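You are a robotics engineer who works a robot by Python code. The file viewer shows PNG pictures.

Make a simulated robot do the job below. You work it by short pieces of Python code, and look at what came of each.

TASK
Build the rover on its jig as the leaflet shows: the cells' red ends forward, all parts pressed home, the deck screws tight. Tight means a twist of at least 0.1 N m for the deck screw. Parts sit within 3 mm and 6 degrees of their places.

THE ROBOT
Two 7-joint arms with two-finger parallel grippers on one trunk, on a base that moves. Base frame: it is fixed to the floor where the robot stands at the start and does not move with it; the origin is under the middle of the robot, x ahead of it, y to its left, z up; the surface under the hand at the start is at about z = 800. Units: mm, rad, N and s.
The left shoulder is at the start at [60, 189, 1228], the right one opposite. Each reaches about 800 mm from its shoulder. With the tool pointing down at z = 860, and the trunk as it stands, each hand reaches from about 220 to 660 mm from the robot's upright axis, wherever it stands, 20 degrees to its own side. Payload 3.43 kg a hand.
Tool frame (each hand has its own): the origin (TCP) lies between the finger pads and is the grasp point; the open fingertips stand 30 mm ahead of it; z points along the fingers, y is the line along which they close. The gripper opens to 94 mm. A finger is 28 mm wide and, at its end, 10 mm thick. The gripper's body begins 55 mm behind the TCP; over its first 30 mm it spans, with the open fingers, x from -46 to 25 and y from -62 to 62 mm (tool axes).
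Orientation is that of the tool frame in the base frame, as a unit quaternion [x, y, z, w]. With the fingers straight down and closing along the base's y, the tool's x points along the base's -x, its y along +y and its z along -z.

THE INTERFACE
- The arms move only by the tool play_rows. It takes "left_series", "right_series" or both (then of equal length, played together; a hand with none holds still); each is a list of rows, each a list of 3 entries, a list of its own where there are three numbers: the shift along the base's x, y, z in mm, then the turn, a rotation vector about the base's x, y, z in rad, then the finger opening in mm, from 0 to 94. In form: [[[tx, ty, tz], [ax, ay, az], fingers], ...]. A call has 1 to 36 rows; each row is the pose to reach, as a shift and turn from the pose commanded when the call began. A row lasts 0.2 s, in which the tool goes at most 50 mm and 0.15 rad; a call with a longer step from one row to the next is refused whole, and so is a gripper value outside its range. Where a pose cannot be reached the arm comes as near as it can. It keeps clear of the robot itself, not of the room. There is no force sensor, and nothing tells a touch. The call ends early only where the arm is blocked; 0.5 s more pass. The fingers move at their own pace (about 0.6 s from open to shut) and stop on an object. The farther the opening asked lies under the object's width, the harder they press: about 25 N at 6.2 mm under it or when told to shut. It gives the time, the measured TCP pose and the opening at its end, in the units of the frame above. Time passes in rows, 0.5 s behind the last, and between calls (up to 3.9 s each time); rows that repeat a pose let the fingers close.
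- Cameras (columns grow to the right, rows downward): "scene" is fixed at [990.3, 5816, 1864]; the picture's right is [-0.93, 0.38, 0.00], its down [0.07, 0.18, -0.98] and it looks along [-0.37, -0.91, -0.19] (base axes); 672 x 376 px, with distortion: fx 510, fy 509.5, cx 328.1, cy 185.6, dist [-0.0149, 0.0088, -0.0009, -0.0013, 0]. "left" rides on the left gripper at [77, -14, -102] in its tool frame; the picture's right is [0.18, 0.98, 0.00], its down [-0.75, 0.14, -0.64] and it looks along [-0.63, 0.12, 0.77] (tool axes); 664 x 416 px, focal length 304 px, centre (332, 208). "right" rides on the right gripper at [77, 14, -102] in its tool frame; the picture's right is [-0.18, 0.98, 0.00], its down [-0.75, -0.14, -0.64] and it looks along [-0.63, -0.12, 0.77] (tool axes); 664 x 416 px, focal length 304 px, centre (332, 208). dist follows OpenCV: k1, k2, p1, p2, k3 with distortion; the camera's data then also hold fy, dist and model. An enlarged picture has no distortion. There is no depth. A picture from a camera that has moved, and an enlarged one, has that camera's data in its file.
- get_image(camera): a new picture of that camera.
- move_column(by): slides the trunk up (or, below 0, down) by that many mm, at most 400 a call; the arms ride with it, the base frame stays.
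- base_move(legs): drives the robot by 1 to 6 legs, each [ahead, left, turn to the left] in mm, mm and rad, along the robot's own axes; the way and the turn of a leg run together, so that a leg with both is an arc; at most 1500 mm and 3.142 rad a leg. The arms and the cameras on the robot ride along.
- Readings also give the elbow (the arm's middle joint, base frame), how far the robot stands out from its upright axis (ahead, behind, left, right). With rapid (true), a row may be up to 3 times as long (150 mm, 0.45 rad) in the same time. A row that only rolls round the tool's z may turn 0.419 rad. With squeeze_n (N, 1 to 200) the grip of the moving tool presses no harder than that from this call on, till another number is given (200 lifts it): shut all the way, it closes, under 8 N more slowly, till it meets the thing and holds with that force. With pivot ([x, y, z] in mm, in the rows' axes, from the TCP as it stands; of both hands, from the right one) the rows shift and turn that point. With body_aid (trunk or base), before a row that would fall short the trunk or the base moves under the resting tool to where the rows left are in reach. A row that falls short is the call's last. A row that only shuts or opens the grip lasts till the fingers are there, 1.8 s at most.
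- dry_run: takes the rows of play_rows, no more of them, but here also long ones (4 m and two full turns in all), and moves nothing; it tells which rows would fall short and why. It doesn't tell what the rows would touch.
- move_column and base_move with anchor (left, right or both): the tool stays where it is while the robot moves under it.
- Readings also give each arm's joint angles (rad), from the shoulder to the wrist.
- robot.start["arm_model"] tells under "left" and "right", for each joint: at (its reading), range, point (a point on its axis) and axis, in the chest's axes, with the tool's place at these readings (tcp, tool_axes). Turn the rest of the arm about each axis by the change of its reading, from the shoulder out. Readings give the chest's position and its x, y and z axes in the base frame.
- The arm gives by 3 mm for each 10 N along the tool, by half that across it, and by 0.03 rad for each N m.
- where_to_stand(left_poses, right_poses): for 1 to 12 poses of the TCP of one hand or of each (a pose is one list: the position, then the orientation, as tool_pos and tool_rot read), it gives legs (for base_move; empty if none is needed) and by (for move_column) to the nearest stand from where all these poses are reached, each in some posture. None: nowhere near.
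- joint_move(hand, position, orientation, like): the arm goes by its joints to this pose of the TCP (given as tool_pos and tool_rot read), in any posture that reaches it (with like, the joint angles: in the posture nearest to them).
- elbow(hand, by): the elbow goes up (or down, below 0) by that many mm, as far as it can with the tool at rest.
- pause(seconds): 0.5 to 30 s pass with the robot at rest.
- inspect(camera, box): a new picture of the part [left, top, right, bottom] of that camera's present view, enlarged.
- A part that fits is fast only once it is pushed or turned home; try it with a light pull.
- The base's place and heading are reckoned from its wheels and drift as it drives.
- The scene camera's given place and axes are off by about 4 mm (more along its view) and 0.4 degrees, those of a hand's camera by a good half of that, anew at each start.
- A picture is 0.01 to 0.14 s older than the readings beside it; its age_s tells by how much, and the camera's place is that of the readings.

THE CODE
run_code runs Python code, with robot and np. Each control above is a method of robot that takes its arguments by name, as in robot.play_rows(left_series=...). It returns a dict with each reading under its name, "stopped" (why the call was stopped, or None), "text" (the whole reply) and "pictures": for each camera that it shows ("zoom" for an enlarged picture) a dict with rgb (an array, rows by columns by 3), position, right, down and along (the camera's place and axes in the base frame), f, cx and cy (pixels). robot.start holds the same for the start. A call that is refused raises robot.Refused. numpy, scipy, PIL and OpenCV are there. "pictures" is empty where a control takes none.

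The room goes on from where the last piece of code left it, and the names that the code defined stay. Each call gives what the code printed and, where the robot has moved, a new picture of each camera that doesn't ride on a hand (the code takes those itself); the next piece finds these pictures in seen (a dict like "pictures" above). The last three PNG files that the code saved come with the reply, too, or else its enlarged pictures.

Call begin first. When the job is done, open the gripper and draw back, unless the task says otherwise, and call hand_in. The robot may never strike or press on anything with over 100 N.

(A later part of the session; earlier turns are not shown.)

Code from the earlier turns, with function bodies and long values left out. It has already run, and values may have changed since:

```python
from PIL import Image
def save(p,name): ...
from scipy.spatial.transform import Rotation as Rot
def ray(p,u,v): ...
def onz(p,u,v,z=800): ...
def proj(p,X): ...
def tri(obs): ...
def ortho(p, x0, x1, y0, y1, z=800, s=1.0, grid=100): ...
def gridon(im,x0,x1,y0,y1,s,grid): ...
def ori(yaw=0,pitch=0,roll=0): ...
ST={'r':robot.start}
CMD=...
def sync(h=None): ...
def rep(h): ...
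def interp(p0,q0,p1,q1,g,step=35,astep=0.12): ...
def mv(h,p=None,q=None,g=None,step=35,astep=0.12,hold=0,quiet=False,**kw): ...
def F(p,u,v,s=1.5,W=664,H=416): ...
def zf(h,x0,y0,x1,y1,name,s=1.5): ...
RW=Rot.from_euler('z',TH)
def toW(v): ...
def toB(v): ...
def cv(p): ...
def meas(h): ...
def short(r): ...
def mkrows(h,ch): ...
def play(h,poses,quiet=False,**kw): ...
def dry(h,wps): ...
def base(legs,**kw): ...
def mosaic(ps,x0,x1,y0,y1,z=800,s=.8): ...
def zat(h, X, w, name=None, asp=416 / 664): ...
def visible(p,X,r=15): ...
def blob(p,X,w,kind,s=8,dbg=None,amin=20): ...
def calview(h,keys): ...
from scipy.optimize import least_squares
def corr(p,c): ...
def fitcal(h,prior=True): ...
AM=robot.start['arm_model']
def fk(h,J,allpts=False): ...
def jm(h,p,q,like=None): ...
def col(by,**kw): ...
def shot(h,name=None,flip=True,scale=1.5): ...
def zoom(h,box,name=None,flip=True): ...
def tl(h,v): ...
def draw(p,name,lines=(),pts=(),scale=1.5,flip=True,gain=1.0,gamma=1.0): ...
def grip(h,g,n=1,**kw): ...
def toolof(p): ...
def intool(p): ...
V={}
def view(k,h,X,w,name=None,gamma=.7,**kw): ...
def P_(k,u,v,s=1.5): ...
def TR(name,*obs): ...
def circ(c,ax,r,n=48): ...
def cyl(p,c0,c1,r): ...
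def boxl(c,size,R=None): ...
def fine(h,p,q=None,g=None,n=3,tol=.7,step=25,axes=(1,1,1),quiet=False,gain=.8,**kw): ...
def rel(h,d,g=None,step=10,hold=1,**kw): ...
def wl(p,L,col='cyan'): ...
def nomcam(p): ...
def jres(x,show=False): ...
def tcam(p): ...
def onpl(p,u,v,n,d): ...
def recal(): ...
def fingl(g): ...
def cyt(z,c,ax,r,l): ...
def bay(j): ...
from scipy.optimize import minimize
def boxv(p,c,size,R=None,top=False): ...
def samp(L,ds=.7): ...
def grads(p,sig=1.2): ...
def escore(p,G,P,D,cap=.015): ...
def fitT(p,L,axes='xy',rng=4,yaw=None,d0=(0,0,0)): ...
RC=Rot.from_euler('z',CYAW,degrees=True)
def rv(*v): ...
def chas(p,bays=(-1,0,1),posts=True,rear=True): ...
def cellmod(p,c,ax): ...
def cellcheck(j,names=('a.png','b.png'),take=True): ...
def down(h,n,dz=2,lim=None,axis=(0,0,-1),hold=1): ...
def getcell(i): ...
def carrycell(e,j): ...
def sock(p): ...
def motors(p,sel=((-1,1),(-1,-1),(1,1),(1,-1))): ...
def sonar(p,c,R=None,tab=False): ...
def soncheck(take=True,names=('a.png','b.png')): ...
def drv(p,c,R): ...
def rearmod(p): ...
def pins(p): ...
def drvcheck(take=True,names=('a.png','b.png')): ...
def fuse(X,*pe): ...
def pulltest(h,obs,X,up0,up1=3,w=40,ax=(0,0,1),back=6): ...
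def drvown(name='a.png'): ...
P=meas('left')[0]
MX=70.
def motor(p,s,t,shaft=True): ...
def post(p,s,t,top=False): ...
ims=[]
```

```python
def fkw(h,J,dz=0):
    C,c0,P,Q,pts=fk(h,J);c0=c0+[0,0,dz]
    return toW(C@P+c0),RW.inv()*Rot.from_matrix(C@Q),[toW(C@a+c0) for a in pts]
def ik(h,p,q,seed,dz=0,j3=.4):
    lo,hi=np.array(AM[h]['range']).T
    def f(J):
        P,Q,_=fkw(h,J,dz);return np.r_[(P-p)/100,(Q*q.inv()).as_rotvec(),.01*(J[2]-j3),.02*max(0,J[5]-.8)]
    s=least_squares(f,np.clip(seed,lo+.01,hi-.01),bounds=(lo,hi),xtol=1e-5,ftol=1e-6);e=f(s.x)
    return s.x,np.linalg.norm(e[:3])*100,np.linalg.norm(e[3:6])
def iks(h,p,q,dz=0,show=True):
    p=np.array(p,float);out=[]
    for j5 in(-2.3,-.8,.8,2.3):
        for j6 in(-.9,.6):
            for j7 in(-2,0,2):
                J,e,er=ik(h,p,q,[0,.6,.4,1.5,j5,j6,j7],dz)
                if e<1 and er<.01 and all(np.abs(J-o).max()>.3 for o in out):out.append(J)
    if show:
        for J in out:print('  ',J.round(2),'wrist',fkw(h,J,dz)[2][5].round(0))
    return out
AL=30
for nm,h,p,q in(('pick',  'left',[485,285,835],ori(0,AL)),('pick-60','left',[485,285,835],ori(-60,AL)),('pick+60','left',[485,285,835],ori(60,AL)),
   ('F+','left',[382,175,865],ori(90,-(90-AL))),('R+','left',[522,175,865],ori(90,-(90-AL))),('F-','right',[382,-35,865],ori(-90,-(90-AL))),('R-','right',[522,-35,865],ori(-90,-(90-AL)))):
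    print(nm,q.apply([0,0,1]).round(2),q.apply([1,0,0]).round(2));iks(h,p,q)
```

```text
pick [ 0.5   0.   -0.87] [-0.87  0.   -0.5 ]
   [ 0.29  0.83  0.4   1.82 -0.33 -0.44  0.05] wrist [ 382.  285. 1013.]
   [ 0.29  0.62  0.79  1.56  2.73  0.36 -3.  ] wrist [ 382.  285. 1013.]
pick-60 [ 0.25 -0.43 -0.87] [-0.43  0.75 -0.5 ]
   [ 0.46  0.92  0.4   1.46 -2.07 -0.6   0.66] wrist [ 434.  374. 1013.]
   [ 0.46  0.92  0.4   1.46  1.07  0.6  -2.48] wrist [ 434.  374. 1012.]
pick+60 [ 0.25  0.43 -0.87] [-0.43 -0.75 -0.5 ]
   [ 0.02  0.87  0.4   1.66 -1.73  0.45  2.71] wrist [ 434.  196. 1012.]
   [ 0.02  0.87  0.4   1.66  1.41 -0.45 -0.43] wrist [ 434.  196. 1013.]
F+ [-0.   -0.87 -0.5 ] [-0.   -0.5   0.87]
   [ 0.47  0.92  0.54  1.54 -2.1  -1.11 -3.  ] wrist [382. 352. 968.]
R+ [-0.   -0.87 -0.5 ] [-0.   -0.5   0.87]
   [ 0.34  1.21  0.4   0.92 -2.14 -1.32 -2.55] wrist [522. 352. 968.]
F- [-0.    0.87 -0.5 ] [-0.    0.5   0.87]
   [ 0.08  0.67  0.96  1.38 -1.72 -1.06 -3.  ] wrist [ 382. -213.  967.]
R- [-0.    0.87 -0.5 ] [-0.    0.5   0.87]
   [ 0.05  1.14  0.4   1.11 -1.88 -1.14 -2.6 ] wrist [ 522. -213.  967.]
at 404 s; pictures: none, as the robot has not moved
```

```python
def qplace(t,phi): return Rot.from_euler('y',phi,degrees=True)*ori(90*t,-(90-AL))
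for nm,h,s_,t in(('F+','left',-1,1),('R+','left',1,1),('F-','right',-1,-1),('R-','right',1,-1)):
    for phi in(-20,20):
        q=qplace(t,phi);p=rv(s_*70,t*80,11)-q.apply([0,0,23]);print(nm,phi,p.round(0));iks(h,p,q)
```

```text
F+ -20 [379. 170. 863.]
   [ 0.51  1.    0.4   1.76 -1.87 -1.07  2.72] wrist [344. 348. 960.]
F+ 20 [387. 170. 863.]
   [ 0.41  1.05  0.4   1.46 -2.26 -1.22 -2.54] wrist [422. 348. 960.]
R+ -20 [519. 169. 863.]
   [ 0.35  1.03  0.66  0.94 -1.95 -1.22 -3.  ] wrist [484. 346. 960.]
R+ 20 [527. 169. 863.]
   [ 0.3   1.37  0.4   0.56 -2.25 -1.56 -2.05] wrist [562. 346. 960.]
F- -20 [377. -30. 863.]
   [ 0.07  1.    0.4   1.92 -1.36 -1.11  2.55] wrist [ 342. -207.  960.]
F- 20 [385. -30. 863.]
   [ 0.06  1.02  0.4   1.62 -1.87 -1.11 -2.63] wrist [ 420. -207.  960.]
R- -20 [517. -31. 863.]
   [ 0.05  0.87  0.93  0.87 -1.68 -1.08 -3.  ] wrist [ 482. -209.  960.]
R- 20 [525. -31. 863.]
   [ 0.04  1.26  0.4   0.81 -2.06 -1.33 -2.08] wrist [ 560. -209.  960.]
at 404 s; pictures: none, as the robot has not moved
```

```python
def Jn(h): return np.array(ST['r'][h+'_joint angles'])
def keypts(h,P,Q):
    cy=-14 if h=='left' else 14
    return P+Q.apply([[14,60,30],[-14,-60,30],[14,-60,30],[-14,60,30],[-46,62,-55],[-46,-62,-55],[25,62,-55],[25,-62,-55],[100,cy,-100],[77,cy+25,-85],[77,cy-25,-85],[100,cy,-130],[0,0,50]])
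def jcheck(h,J0,J1):
    K=np.vstack([keypts(h,*fkw(h,J0+(J1-J0)*t)[:2]) for t in np.linspace(0,1,25)]);print('sweep min',K.min(0).round(0),'max',K.max(0).round(0))
def jplan(h,p,q,seed):
    J,e,er=ik(h,np.array(p,float),q,np.array(seed,float));print('J',J.round(2),round(e,1),round(er,3));jcheck(h,Jn(h),J);return J
mv('left',[430,290,990],None)
J=jplan('left',[450,300,990],ori(-90,30),[.46,.8,.4,1.4,-2.1,-.9,.3])
```

```text
left pos [430.  290.5 989. ] err [ 0.   0.5 -1. ] rerr [0.003 0.004 0.002] gap 93.6 J [0.36, -0.154, 1.023, 1.747, 1.381, 0.176, -1.695] t 404.9
J [ 0.5   0.57  0.4   1.43 -2.62 -1.07  0.74] 0.0 0.0
sweep min [277. 229. 945.] max [ 642.  452. 1169.]
at 405 s; pictures: scene
```

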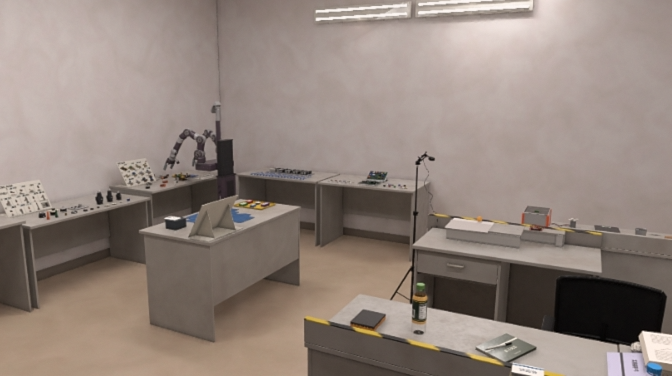

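```python
jm('left',[450,300,990],ori(-90,30),J)
def wheel(p,c,a,inner=False):
    # c centre, a = unit axis from cap to bore
    c=np.array(c,float);a=np.array(a,float)
    if inner: return [circ(c+a*12,a,25),circ(c+a*13,a,13)]
    return [circ(c-a*12.0,a,24.8),circ(c-a*13.9,a,4.9),circ(c-a*12.0,a,13)]
WH=np.array([496.6,285.3,813.])
mv('left',WH+[0,8,110],ori(-90,30),g=82,quiet=True)
fine('left',WH+[0,8,55],ori(-90,30))
z=view('t','left',WH,55);d,L=fitT(z,wheel(z,WH,[0,0,-1]),'xy');P,Q=toolof(z);e=WH+d-P;print(e);draw(z,'a.png',L,gamma=.7)
for k in('w1','w2'):d,L=fitT(V[k],wheel(V[k],WH,[0,0,-1]),'xy');draw(V[k],'b.png',L,gamma=.7)
```

```text
None []
left pos [448.9 301.  989.8] err [-1.1  1.  -0.2] rerr [-0.001  0.003  0.003] gap 93.6 J [0.501, 0.611, 0.295, 1.511, -2.615, -1.058, 0.73] t 409.1
left at [496.8 293.9 867.5] e [ 0.2  0.6 -0.5] re [ 0.003 -0.003  0.003] off [0.6 1.  0.9] it 2 gap 81.2 J [0.445, 0.984, 0.302, 1.232, -2.552, -0.948, 0.698]
fit [-0.57  0.14  0.  ] yaw 0.0 score 0.91
[  0.092  -9.319 -54.551]
fit [0.26 0.52 0.  ] yaw 0.0 score 0.99
fit [1.08 0.52 0.  ] yaw 0.0 score 0.79
at 413 s; pictures: scene, a.png, b.png
```

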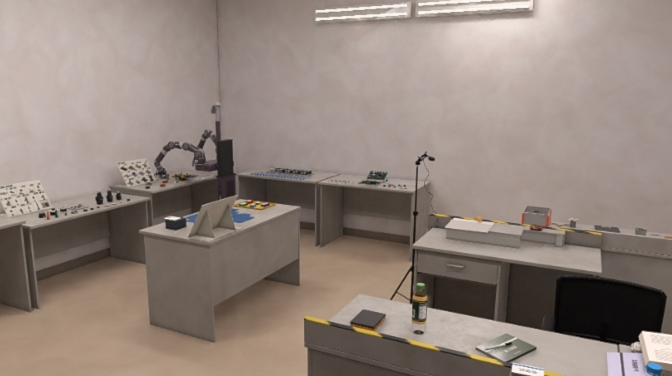

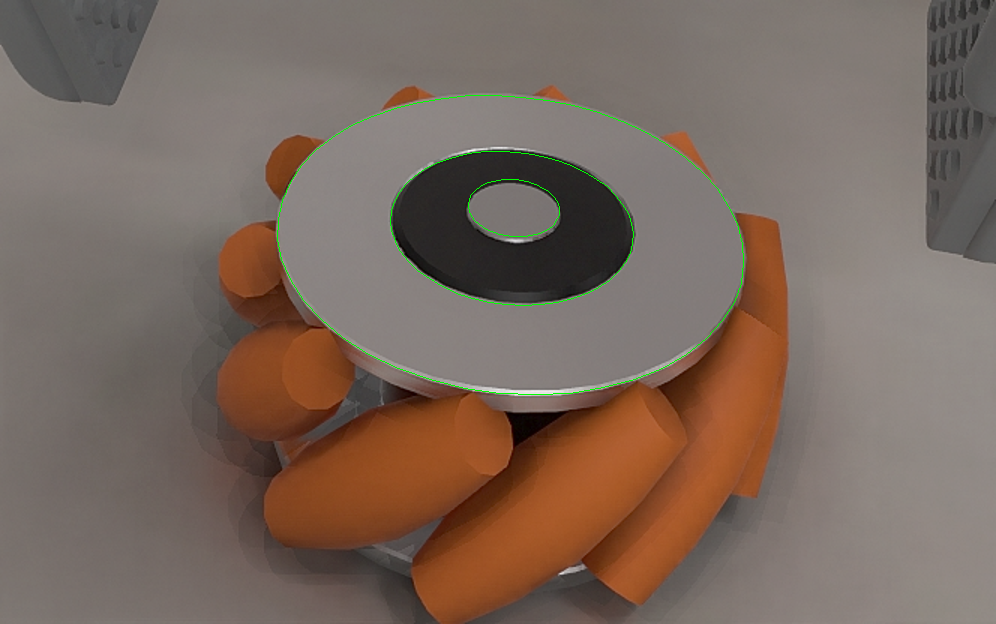

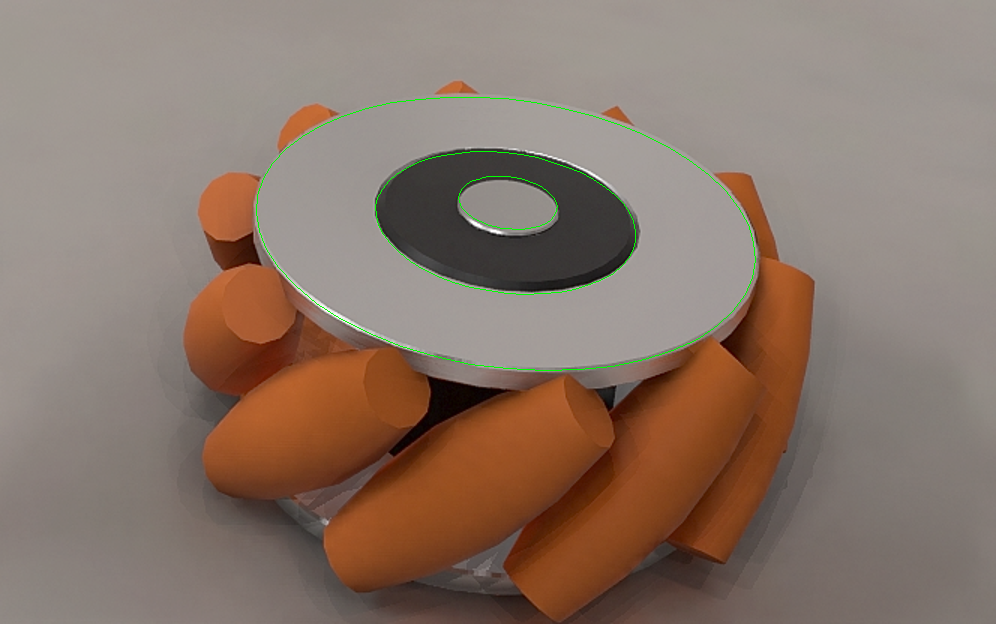

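```python
def wheel(p,c,a,inner=False):
    c=np.array(c,float);a=np.array(a,float)
    if inner: return [circ(c+a*12,a,24.8),circ(c+a*12,a,13)]
    return [circ(c-a*12.0,a,24.8),circ(c-a*13.3,a,4.9),circ(c-a*12.3,a,13)]
def fitwheel(h,c0,a0,name='a.png'):
    z=view('t',h,tl(h,c0-a0*10),50);t=tcam(z);t['rgb']=z['rgb']
    d,L=fitT(t,wheel(t,c0,a0),'xyz',rng=3.6);c=c0+d;G=grads(t,1.1)
    def f(x):
        a=Rot.from_rotvec([x[3]/25,x[4]/25,0]).apply(a0);P,D=samp(wheel(t,c-12*a0+x[:3]+12*a,a));return -escore(t,G,P[None],D[None])[0]
    r=minimize(f,np.zeros(5),method='Nelder-Mead',options={'initial_simplex':np.vstack([np.zeros(5),.5*np.eye(5)]),'xatol':.02,'fatol':1e-4});x=r.x
    a=Rot.from_rotvec([x[3]/25,x[4]/25,0]).apply(a0);c=c-12*a0+x[:3]+12*a
    print('wheel in tool',c.round(2),a.round(3),'tilt deg',np.degrees(x[3:]/25).round(2),'score',-r.fun);draw(t,name,wheel(t,c,a),gamma=.7);return c,a
rel('left',[0,-1,-31],step=8)
grip('left',0,2)
rel('left',[0,0,40],step=8)
A0=np.array([.5,0,.866]);WC,WA=fitwheel('left',np.array([4.8,0,24.3]),A0)
```

```text
left pos [498.3 293.6 837.4] err [ 1.2  0.2 -0.5] rerr [0.003 0.003 0.003] gap 81.2 J [0.442, 1.065, 0.305, 1.18, -2.539, -0.922, 0.679] t 413.8
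left pos [498.4 293.4 837.2] err [ 1.3  0.  -0.7] rerr [0.004 0.005 0.004] gap 60.7 J [0.442, 1.066, 0.304, 1.176, -2.541, -0.925, 0.682] t 414.5
left pos [498.7 293.1 876.7] err [ 1.6 -0.2 -1.2] rerr [0.001 0.007 0.001] gap 60.7 J [0.442, 0.97, 0.295, 1.237, -2.56, -0.965, 0.714] t 416.0
fit [ 0.72  0.21 -0.14] yaw 0.0 score 0.95
wheel in tool [ 5.29  0.15 24.37] [0.494 0.003 0.869] tilt deg [-0.21 -0.4 ] score 0.9693621049039506
at 416 s; pictures: scene, a.png
```

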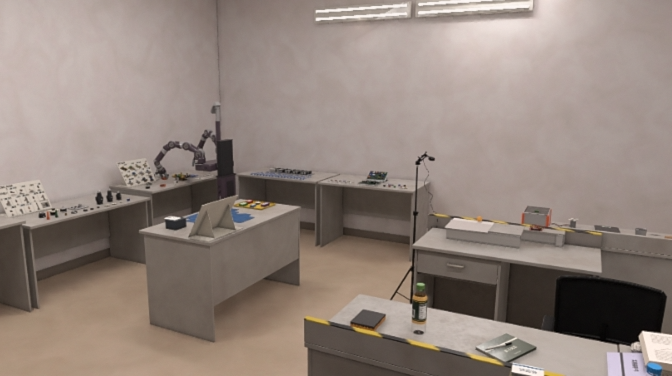

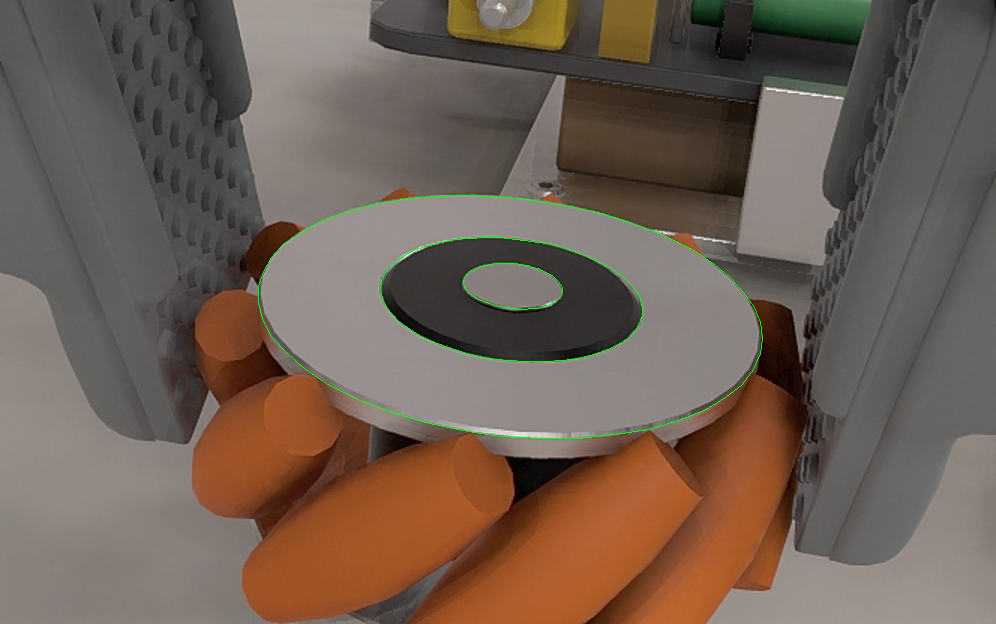

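```python
def jrows(h,J1,p=None,q=None,n=None,g=None):
    J0=Jn(h);g=CMD[h][2] if g is None else g;P0,Q0,_=fkw(h,J0);P1,Q1,_=fkw(h,J1);p0,q0,_=CMD[h]
    p=P1 if p is None else np.array(p,float);q=Q1 if q is None else q
    for n in range(4,200):
        ps=[]
        for t in np.arange(1,n+1)/n:
            P,Q,_=fkw(h,J0+(J1-J0)*t);dr=(1-t)*(q0*Q0.inv()).as_rotvec()+t*(q*Q1.inv()).as_rotvec()
            ps.append((P+(1-t)*(p0-P0)+t*(p-P1),Rot.from_rotvec(dr)*Q,g))
        a=[(p0,q0,g)]+ps
        if max(np.linalg.norm(a[i+1][0]-a[i][0]) for i in range(n))<35 and max((a[i+1][1]*a[i][1].inv()).magnitude() for i in range(n))<.125:break
    for i in range(0,n,18):
        if not play(h,ps[i:i+18],quiet=i+18<n):return False
    return True
def wpose(s_,t,phi,out,WC,WA):
    q=qplace(t,phi);a=RC.apply([0,-t,0]);b=q.apply(WA);ax=np.cross(b,a);q=Rot.from_rotvec(ax/np.linalg.norm(ax)*np.arcsin(np.linalg.norm(ax)))*q
    return rv(s_*70,t*(73+out),11)-q.apply(WC),q
rel('left',[-20,0,70],step=25,quiet=True)
p,q=wpose(-1,1,15,50,WC,WA);print(p)
J=jplan('left',p+[0,10,70],q,[.41,1,.4,1.4,-2.2,-1.2,-2.6])
jrows('left',J,p+[0,10,70],q)
mv('right',[380,-100,950],ori(45,10),quiet=True)
mv('right',[335,45,935],ori(45,15))
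```

```text
[385.534 216.903 859.767]
J [ 0.55  0.86  0.4   1.51 -2.38 -1.33 -2.55] 0.0 0.0
sweep min [320. 183. 862.] max [ 538.  447. 1072.]
left pos [387.7 226.9 930.5] err [ 2.1 -0.   0.7] rerr [-0.004 -0.     0.001] gap 60.7 J [0.55, 0.733, 0.661, 1.314, -2.388, -1.377, -2.515] t 423.2
right pos [337.5  44.5 936. ] err [ 2.5 -0.5  1. ] rerr [-0.002  0.002  0.003] gap 94.0 J [-0.686, 0.377, 0.41, 2.058, 0.604, 0.045, -0.703] t 427.5
at 428 s; pictures: scene
```

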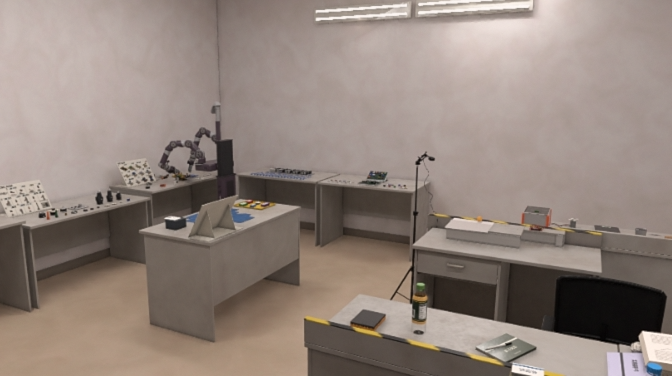

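```python
p,q=wpose(-1,1,15,24,WC,WA)
mv('left',p+[0,0,45],q,quiet=True)
za=shot('right','c.png')
fine('left',p,q,step=10)
za=view('a','left',rv(-60,60,11),70,'a.png');zb=view('b','right',rv(-70,70,11),50,'b.png')
```

```text
left at [385.6 190.4 861.4] e [ 0.4 -0.6  1.6] re [ 0.007 -0.002  0.003] off [ 0.5 -0.3  0.3] it 2 gap 60.7 J [0.468, 0.883, 0.717, 1.241, -2.295, -1.251, -2.588]
at 432 s; pictures: scene, c.png, a.png, b.png
```

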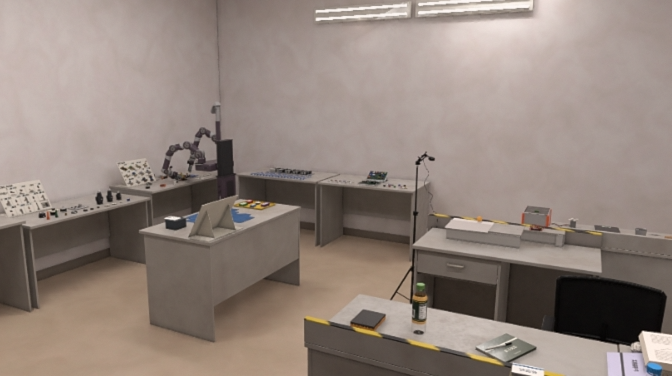

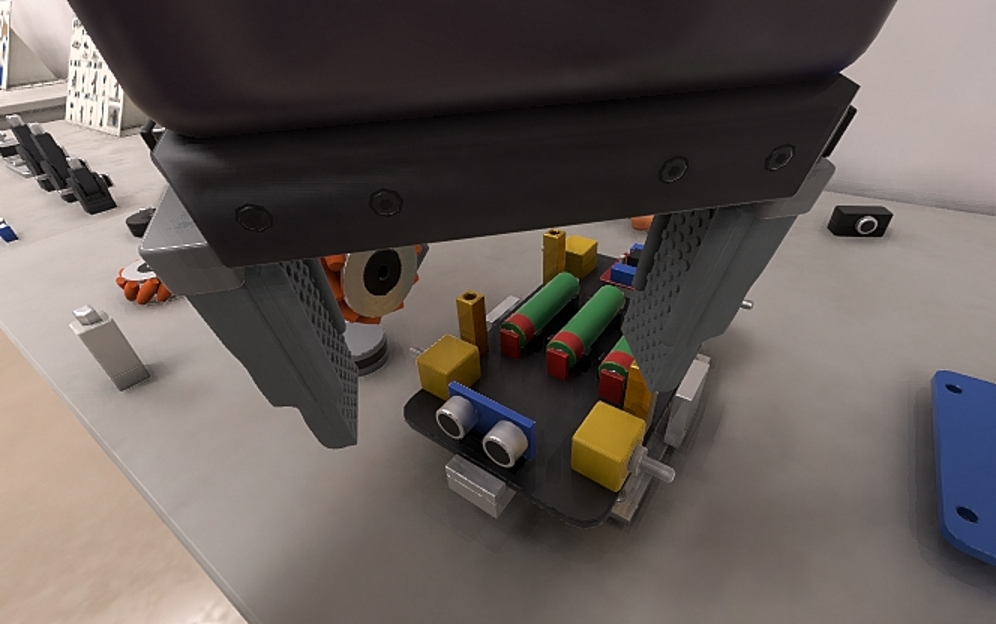

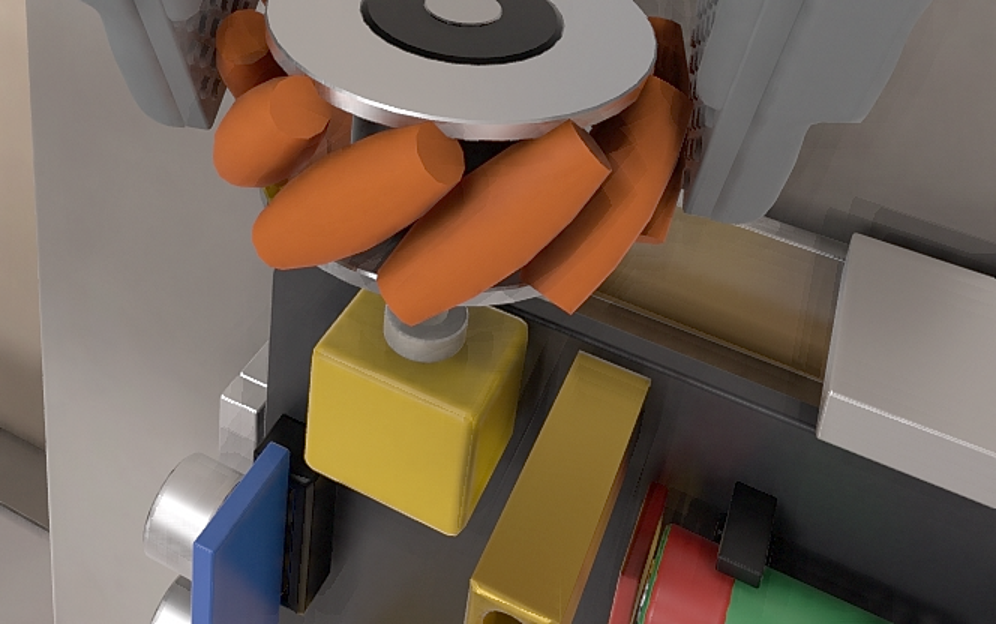

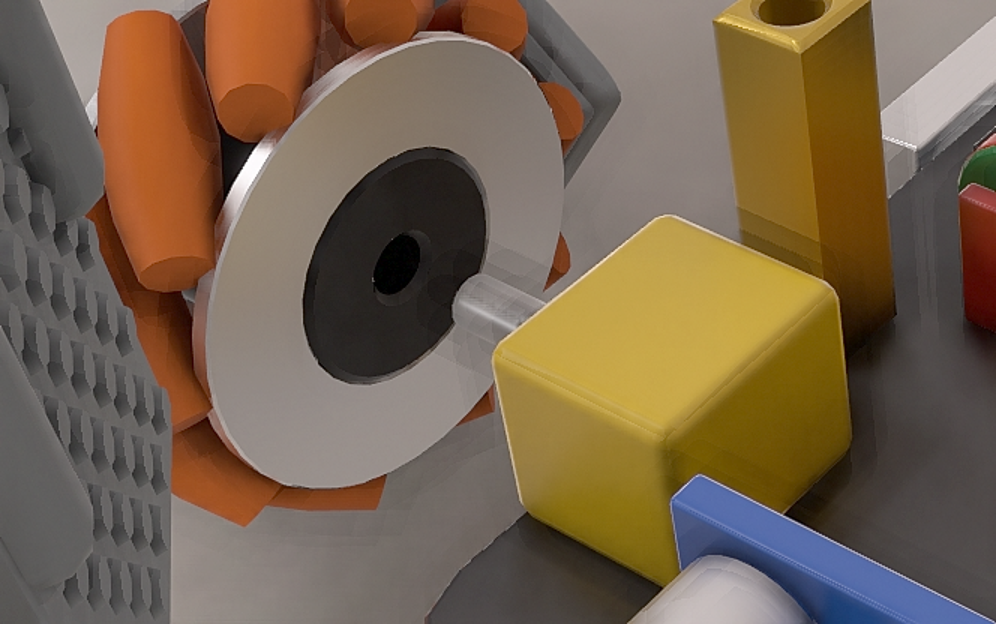

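```python
def motor(p,s,t,shaft=True):
    L=boxv(p,rv(s*MX,t*45,11),[23.5,21.5,21.5],RC)
    if shaft:
        L+=cyl(p,rv(s*MX,t*56,11),rv(s*MX,t*60,11),6)[1:]+cyl(p,rv(s*MX,t*60,11),rv(s*MX,t*72,11),3)[1:]
    return L
def whcheck(h,s_,t,take=True,names=('a.png','b.png')):
    o='right' if h=='left' else 'left'
    if take: view('a',h,rv(s_*62,t*58,15),55);view('b',o,rv(s_*68,t*66,11),50)
    seat=rv(s_*70,t*73,11)
    p=V['a'];d,L1=fitT(p,motor(p,s_,t)+post(p,s_,t),'xyz',rng=3.6);P,Q=toolof(p);c=P+Q.apply(WC);a=Q.apply(WA);ea=c-d-seat;draw(p,names[0],L1+[(l,'cyan') for l in wheel(p,c,a)+wheel(p,c,a,True)],gamma=.6)
    p=V['b'];d,L1=fitT(p,motor(p,s_,t)+post(p,s_,t),'xyz',rng=3.6);c=seat+d+ea;e,L2=fitT(p,wheel(p,c,a,True)+[circ(c+a*13,a,4.3)],'xyz',rng=4.2);draw(p,names[1],L1+[(l,'cyan') for l in L2],gamma=.6)
    print('own',ea.round(1),'obs',(ea+e).round(1),'axis',RC.inv().apply(a).round(3))
    return RC.inv().apply(fuse(rv(s_*70,t*66,11),(V['a'],ea),(V['b'],ea+e)))
e=whcheck('left',-1,1,False)
```

```text
fit [0.08 2.29 2.6 ] yaw 0.0 score 0.62
fit [-2.28 -2.35  2.75] yaw 0.0 score 0.53
fit [1.44 2.92 0.51] yaw 0.0 score 0.87
own [-0.3 21.3 -1.8] obs [ 1.1 24.2 -1.3] axis [ 0.002 -1.    -0.008]
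FUSED [ 0.26 23.02 -0.  ]
at 432 s; pictures: a.png, b.png
```

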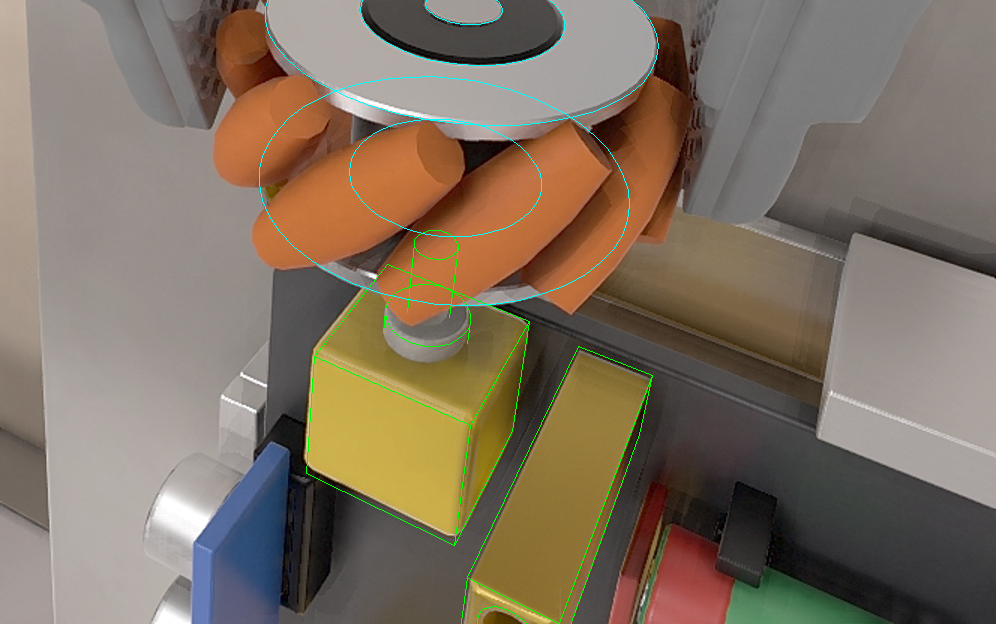

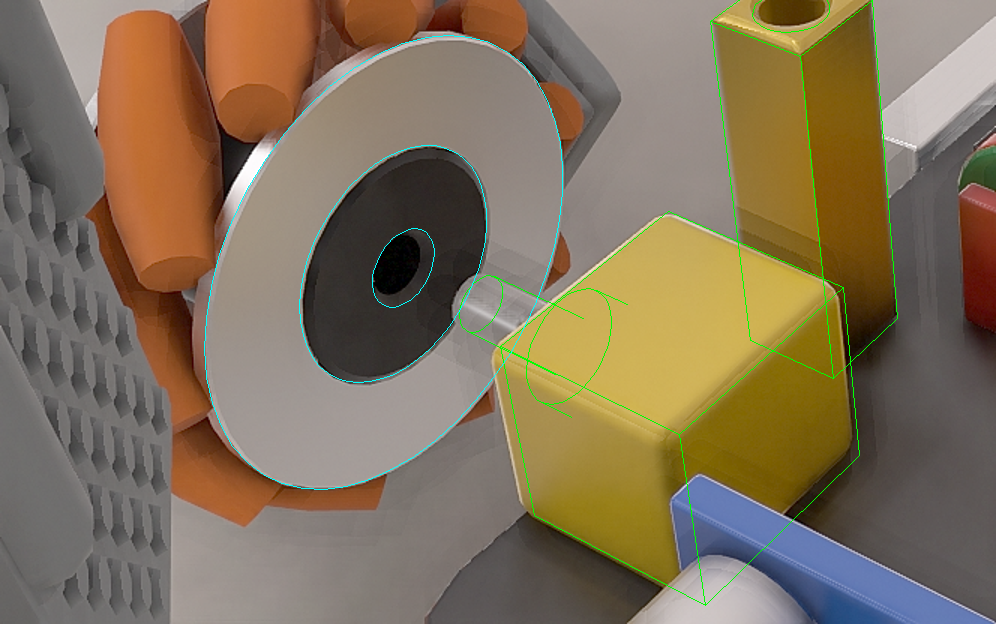

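```python
ay=RC.apply([0,-1,0])
rel('left',ay*8.5+[-.2,0,0],step=4,hold=2)
e=whcheck('left',-1,1,names=(None,None))
rel('left',[-e[0]*.8,0,-e[2]*.8],quiet=True)
down('left',8,2,lim=2.5,axis=ay)
e=whcheck('left',-1,1)
```

```text
left pos [384.7 181.7 859. ] err [-0.8 -0.4 -1.1] rerr [ 0.001 -0.002  0.003] gap 60.7 J [0.449, 0.874, 0.728, 1.251, -2.274, -1.239, -2.594] t 433.5
fit [0.17 3.19 0.79] yaw 0.0 score 0.58
fit [-2.38 -2.36  2.96] yaw 0.0 score 0.55
fit [1.56 3.55 0.24] yaw 0.0 score 0.77
own [-0.6 12.  -1.6] obs [ 0.9 15.6 -1.4] axis [ 0.    -1.    -0.008]
FUSED [-0.12 13.87  0.32]
 cmd [385.7 180.1 859.8] at [386.3 180.8 859.9] err [0.6 0.7 0.1] lag 0.7 rerr [ 0.001 -0.002  0.003] gap 60.7
 cmd [385.7 178.1 859.8] at [385.7 178.3 860.5] err [-0.   0.2  0.7] lag 0.2 rerr [ 0.001 -0.001  0.   ] gap 60.7
 cmd [385.7 176.1 859.8] at [383.7 178.  858.6] err [-2.   1.9 -1.2] lag 1.9 rerr [ 0.001 -0.001  0.   ] gap 60.7
 cmd [385.6 174.1 859.8] at [384.4 172.5 860.5] err [-1.2 -1.6  0.7] lag -1.6 rerr [ 0.001 -0.001  0.   ] gap 60.7
 cmd [385.6 172.1 859.8] at [384.9 172.  860.9] err [-0.8 -0.2  1.1] lag -0.2 rerr [ 0.001 -0.001  0.   ] gap 60.7
 cmd [385.6 170.1 859.8] at [384.2 170.5 860.8] err [-1.4  0.4  1. ] lag 0.4 rerr [ 0.003 -0.    -0.001] gap 60.7
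 cmd [385.6 168.1 859.8] at [385.  167.9 860.5] err [-0.5 -0.2  0.7] lag -0.2 rerr [ 0.001 -0.001  0.   ] gap 60.7
 cmd [385.6 166.1 859.8] at [384.1 166.5 860.8] err [-1.5  0.4  1. ] lag 0.4 rerr [ 0.001 -0.001  0.   ] gap 60.7
fit [-1.   -1.69  0.49] yaw 0.0 score 0.44
fit [-2.95 -3.69  3.23] yaw 0.0 score 0.53
fit [ 2.84  1.62 -3.92] yaw 0.0 score 0.55
own [-0.3  1.6  0.8] obs [ 2.5  3.2 -3.1] axis [ 0.    -1.    -0.007]
FUSED [-0.25  0.69 -0.08]
at 438 s; pictures: scene, a.png, b.png
```

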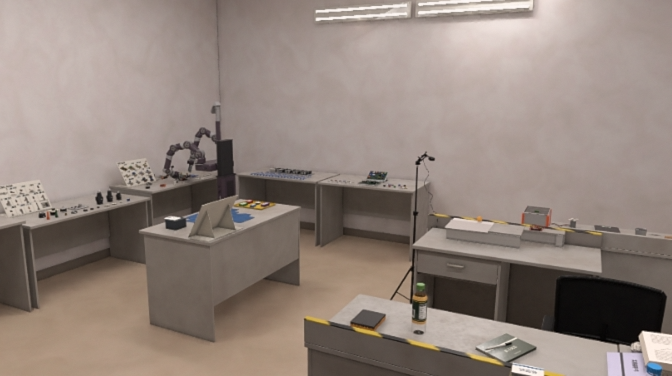

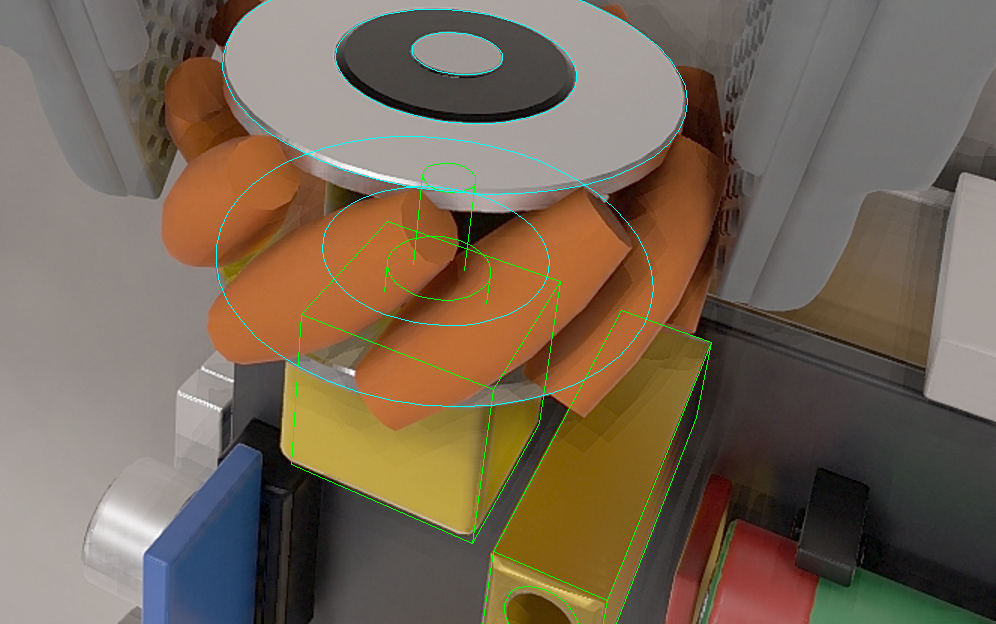

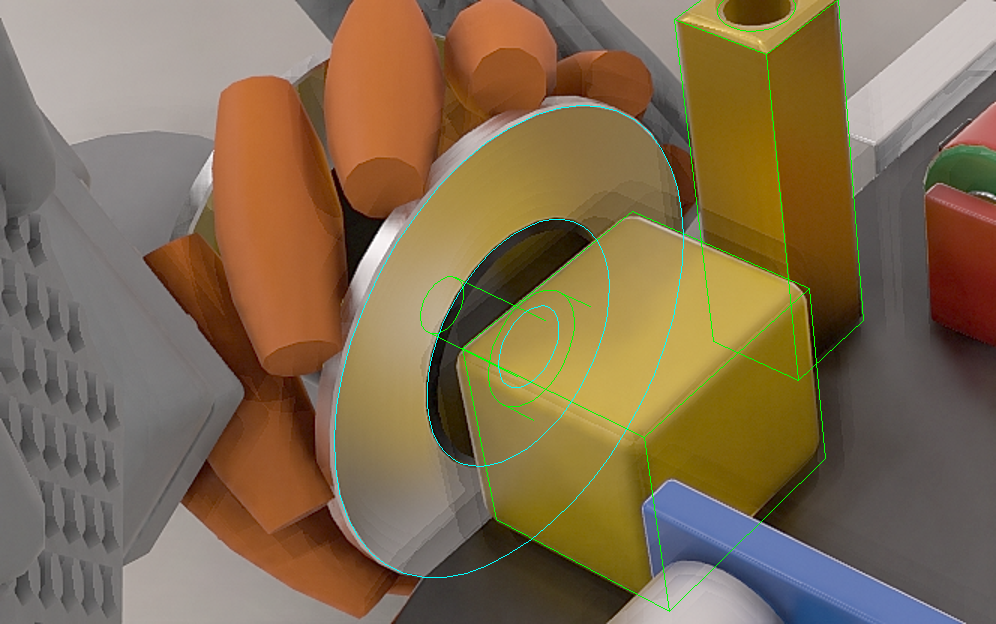

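```python
down('left',4,1.5,lim=4.5,axis=ay)
e=whcheck('left',-1,1)
```

```text
cmd [385.5 164.6 859.8] at [383.8 166.9 860.8] err [-1.7  2.2  1. ] lag 2.2 rerr [-0.001 -0.001  0.004] gap 60.7
 cmd [385.5 163.1 859.8] at [383.8 166.9 860.9] err [-1.7  3.7  1.1] lag 3.7 rerr [-0.001 -0.001  0.004] gap 60.7
 cmd [385.5 161.6 859.8] at [383.8 166.9 860.9] err [-1.7  5.2  1.1] lag 5.2 rerr [-0.001 -0.001  0.004] gap 60.7
fit [-0.67 -0.31  1.77] yaw 0.0 score 0.44
fit [-1.5  -3.74  4.23] yaw 0.0 score 0.5
fit [ 3.6   3.8  -3.51] yaw 0.0 score 0.55
own [-0.8  0.5 -0.3] obs [ 2.8  4.3 -3.8] axis [ 0.003 -1.    -0.007]
FUSED [-0.47  0.76  0.16]
at 440 s; pictures: scene, a.png, b.png
```

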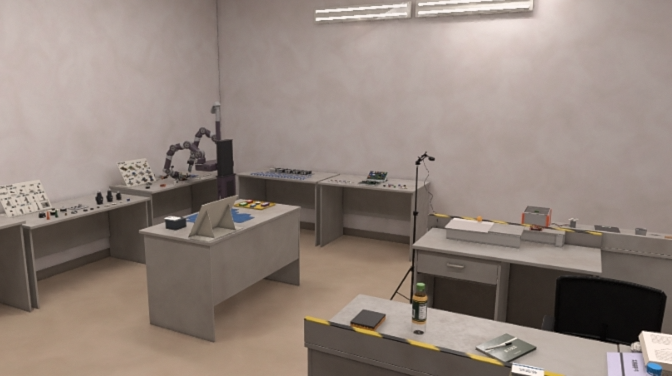

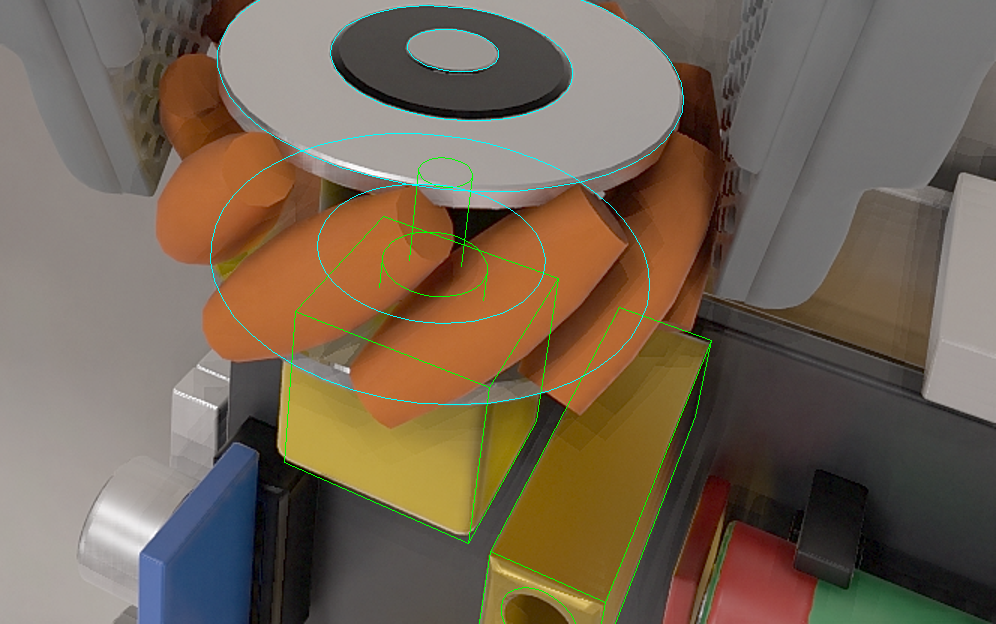

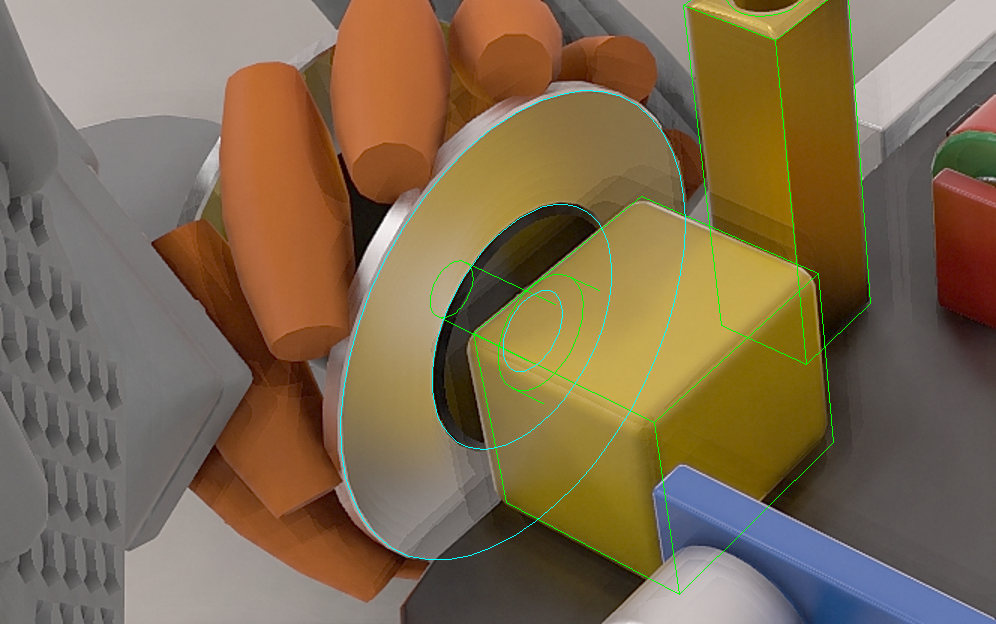

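```python
rel('left',-ay*5+[-1,0,.5],step=3,hold=2)
v0=view('t0','right',rv(-68,60,11),40)
rel('left',-ay*3.5,step=2,hold=3)
v1=view('t','right',rv(-68,60,11),40)
a=draw(v0,None,gamma=.6,scale=1);b=draw(v1,None,gamma=.6,scale=1);Image.fromarray(np.hstack([a,b])).save('a.png')
e=whcheck('left',-1,1,names=(None,None))
```

```text
left pos [383.8 166.9 860.8] err [-0.7  0.2  0.5] rerr [-0.001 -0.001  0.004] gap 60.7 J [0.414, 0.857, 0.744, 1.271, -2.239, -1.222, -2.601] t 440.7
left pos [385.2 167.7 860. ] err [ 0.6 -2.5 -0.3] rerr [ 0.003  0.    -0.004] gap 60.7 J [0.419, 0.862, 0.74, 1.265, -2.248, -1.227, -2.599] t 441.8
fit [-0.39  3.2   0.68] yaw 0.0 score 0.46
fit [-1.35 -2.13  2.68] yaw 0.0 score 0.49
fit [ 1.23  1.2  -0.93] yaw 0.0 score 0.55
own [-0.5  1.   0.1] obs [ 0.7  2.2 -0.9] axis [-0.005 -1.    -0.006]
FUSED [-0.34  1.11  0.35]
at 442 s; pictures: scene, a.png
```

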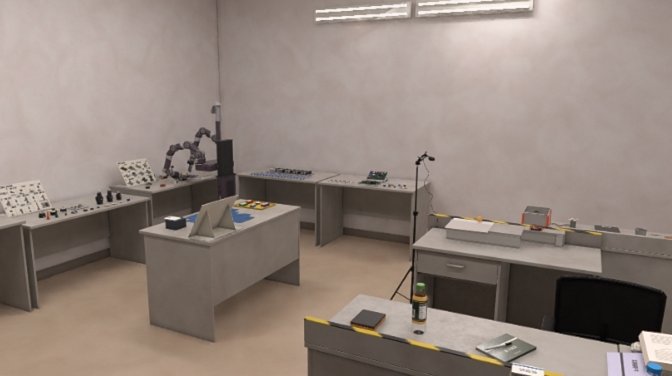

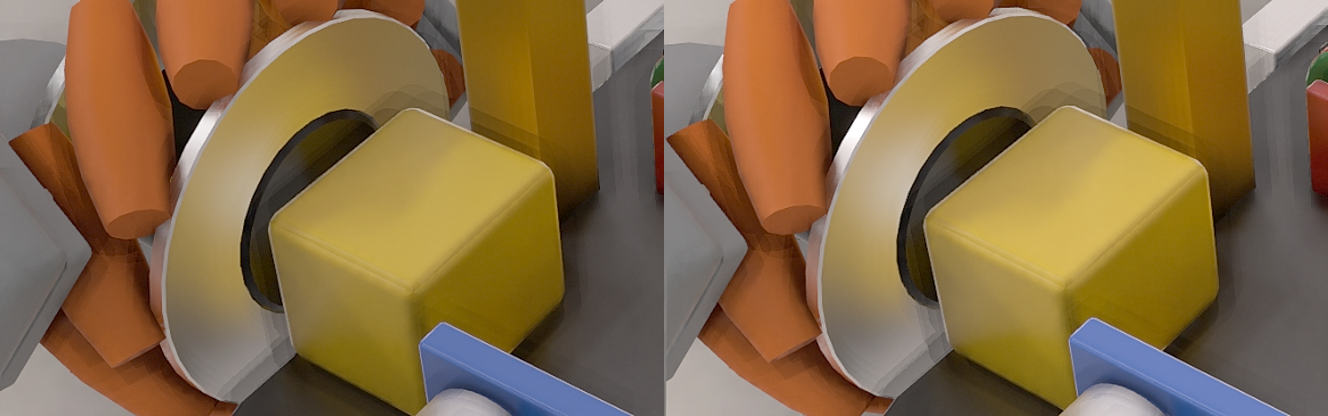

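```python
rel('left',ay*3.2,step=3,hold=1,quiet=True)
grip('left',70,2)
rel('left',-ay*24+[0,0,6],step=6,quiet=True)
rel('left',[0,25,70],step=20,quiet=True)
mv('right',[380,-100,950],ori(45,10),quiet=True)
mv('right',[380,-250,950],ori(60,10))
W2=np.array([360.,458,813])
J=jplan('left',W2+[0,8,120],ori(-90,30),[.7,.8,.4,1.4,-2.5,-.9,.6])
```

```text
left pos [385.6 168.5 859.3] err [ 1.1  1.5 -1. ] rerr [ 0.     0.001 -0.001] gap 69.9 J [0.414, 0.86, 0.74, 1.265, -2.243, -1.227, -2.597] t 443.3
right pos [ 380.  -249.7  952.9] err [0.  0.3 2.9] rerr [ 0.005 -0.001 -0.001] gap 94.0 J [0.304, 0.18, 0.651, 1.873, 0.431, 0.435, -1.74] t 448.9
J [ 0.9   0.79  0.4   1.2  -2.8  -1.19  0.47] 0.0 0.0
sweep min [295. 173. 863.] max [ 497.  618. 1079.]
at 449 s; pictures: scene
```

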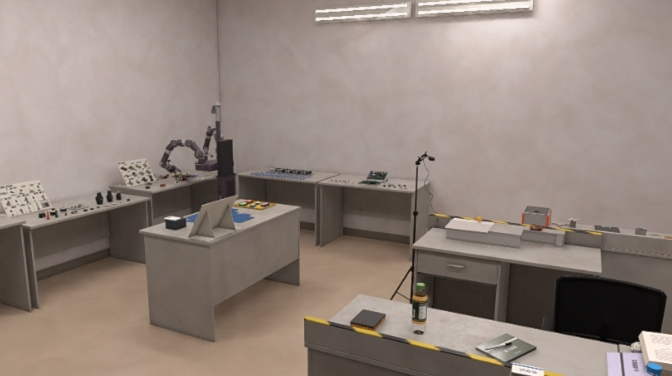

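```python
rel('left',[20,20,60],step=25,quiet=True)
J=jplan('left',[400,330,1000],ori(0,0),[.4,.4,.4,1.8,0,.5,-.4])
```

```text
J [ 0.39  0.3   0.4   1.78 -0.    0.66 -0.39] 0.0 0.0
sweep min [300. 184. 947.] max [ 635.  481. 1150.]
at 451 s; pictures: scene
```

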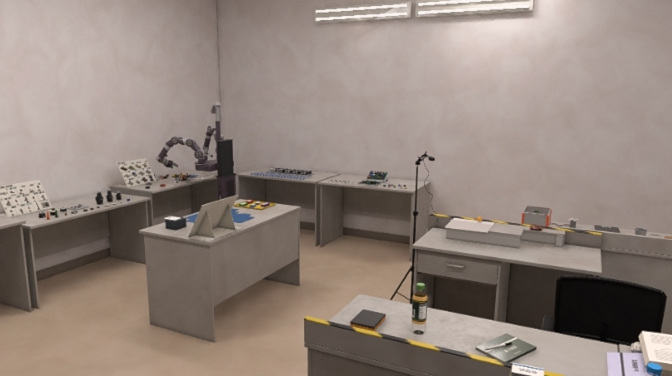

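```python
jm('left',[400,330,1000],ori(0,0),J)
mv('left',W2+[0,0,110],ori(0,0),g=84,quiet=True)
def findwheel(h,W,name='a.png',rng=9):
    z=view('t',h,W,60);d,L=fitT(z,wheel(z,W,[0,0,-1]),'xy',rng=rng);P,Q=toolof(z);draw(z,name,L,gamma=.7);print('wheel',(W+d).round(1),'rel',(W+d-P).round(1));return W+d,W+d-P
W2,e=findwheel('left',W2)
fine('left',W2+[0,0,65],ori(0,0))
W2,e=findwheel('left',W2,rng=3)
```

```text
None []
left pos [401.6 330.  999.3] err [ 1.6  0.  -0.7] rerr [ 0.004 -0.     0.002] gap 69.9 J [0.389, 0.325, 0.325, 1.838, -0.007, 0.651, -0.382] t 453.6
fit [6.86 1.17 0.  ] yaw 0.0 score 0.99
wheel [366.9 459.2 813. ] rel [   8.9   -0.1 -112.2]
left at [367.9 458.  877.4] e [ 1.  -1.1 -0.6] re [ 0.004 -0.005  0.002] off [ 0.3 -0.4 -0.7] it 2 gap 84.0 J [0.721, 0.679, 0.407, 1.602, -0.003, 0.447, -0.716]
fit [-1.65 -0.95  0.  ] yaw 0.0 score 1.0
wheel [365.2 458.2 813. ] rel [ -0.8  -1.1 -63.2]
at 458 s; pictures: scene, a.png
```

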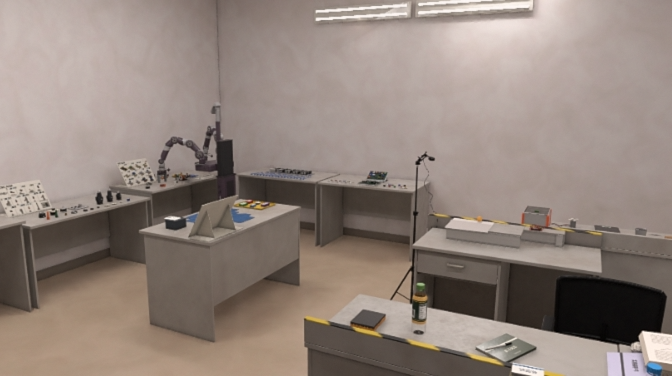

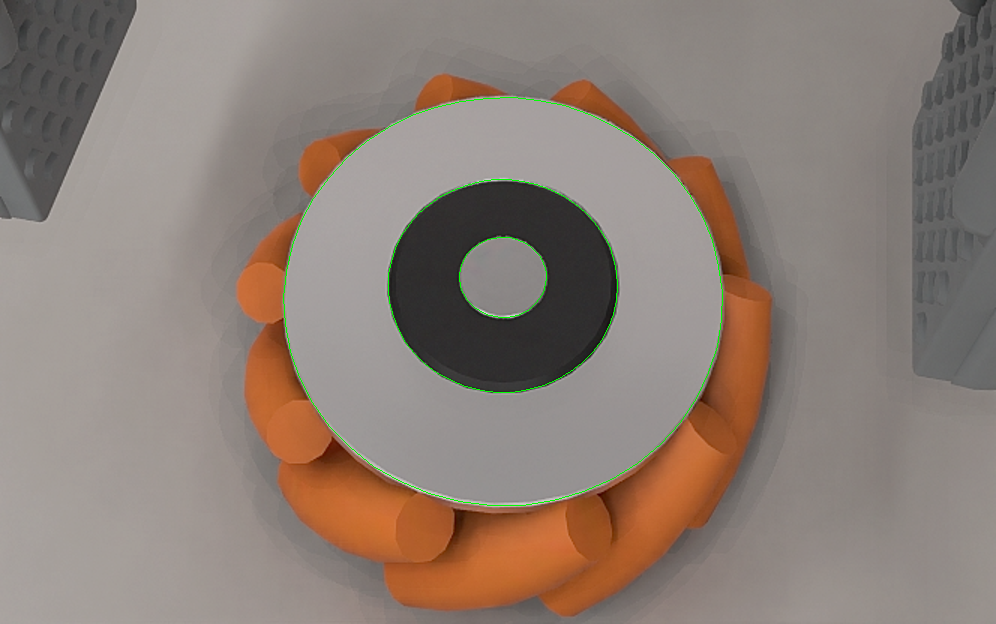

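```python
rel('left',[e[0],e[1],-41],step=10);grip('left',0,2)
zp=meas('left')[0][2]
rel('left',[0,0,112],step=20,quiet=True)
mv('left',[360,200,948],quiet=True);mv('left',[300,-25,948],quiet=True)
mv('left',[300,-25,860],step=20)
shot('left','a.png')
mv('left',[300,-25,zp+5],step=8,hold=1);down('left',4,2,lim=1.5)
```

```text
left pos [366.9 456.8 835.5] err [ 0.5 -0.9 -0.8] rerr [0.002 0.001 0.002] gap 84.0 J [0.719, 0.778, 0.436, 1.546, -0.005, 0.374, -0.714] t 459.5
left pos [365.9 456.8 835.2] err [-0.4 -0.9 -1.1] rerr [0.001 0.003 0.002] gap 59.5 J [0.719, 0.778, 0.435, 1.545, -0.005, 0.38, -0.714] t 460.5
left pos [299.3 -25.5 858.6] err [-0.7 -0.5 -1.4] rerr [0.002 0.005 0.002] gap 59.5 J [-0.731, 0.503, 0.6, 1.841, -0.019, 0.201, 0.752] t 468.2
left pos [300.5 -24.8 839.7] err [ 0.5  0.2 -0.5] rerr [0.001 0.003 0.002] gap 59.5 J [-0.73, 0.56, 0.62, 1.805, -0.023, 0.159, 0.754] t 469.3
 cmd [300.  -25.  838.2] at [300.6 -23.8 837.6] err [ 0.6  1.2 -0.6] lag -0.6 rerr [0.001 0.003 0.002] gap 59.5
 cmd [300.  -25.  836.2] at [300.4 -26.1 834.9] err [ 0.4 -1.1 -1.3] lag -1.3 rerr [0.001 0.003 0.002] gap 59.5
 cmd [300.  -25.  834.2] at [300.6 -26.  834.6] err [ 0.6 -1.   0.4] lag 0.4 rerr [0.001 0.003 0.002] gap 59.5
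 cmd [300.  -25.  832.2] at [300.6 -26.  834.6] err [ 0.6 -1.   2.4] lag 2.4 rerr [-0.001  0.004  0.002] gap 59.5
at 471 s; pictures: scene, a.png
```

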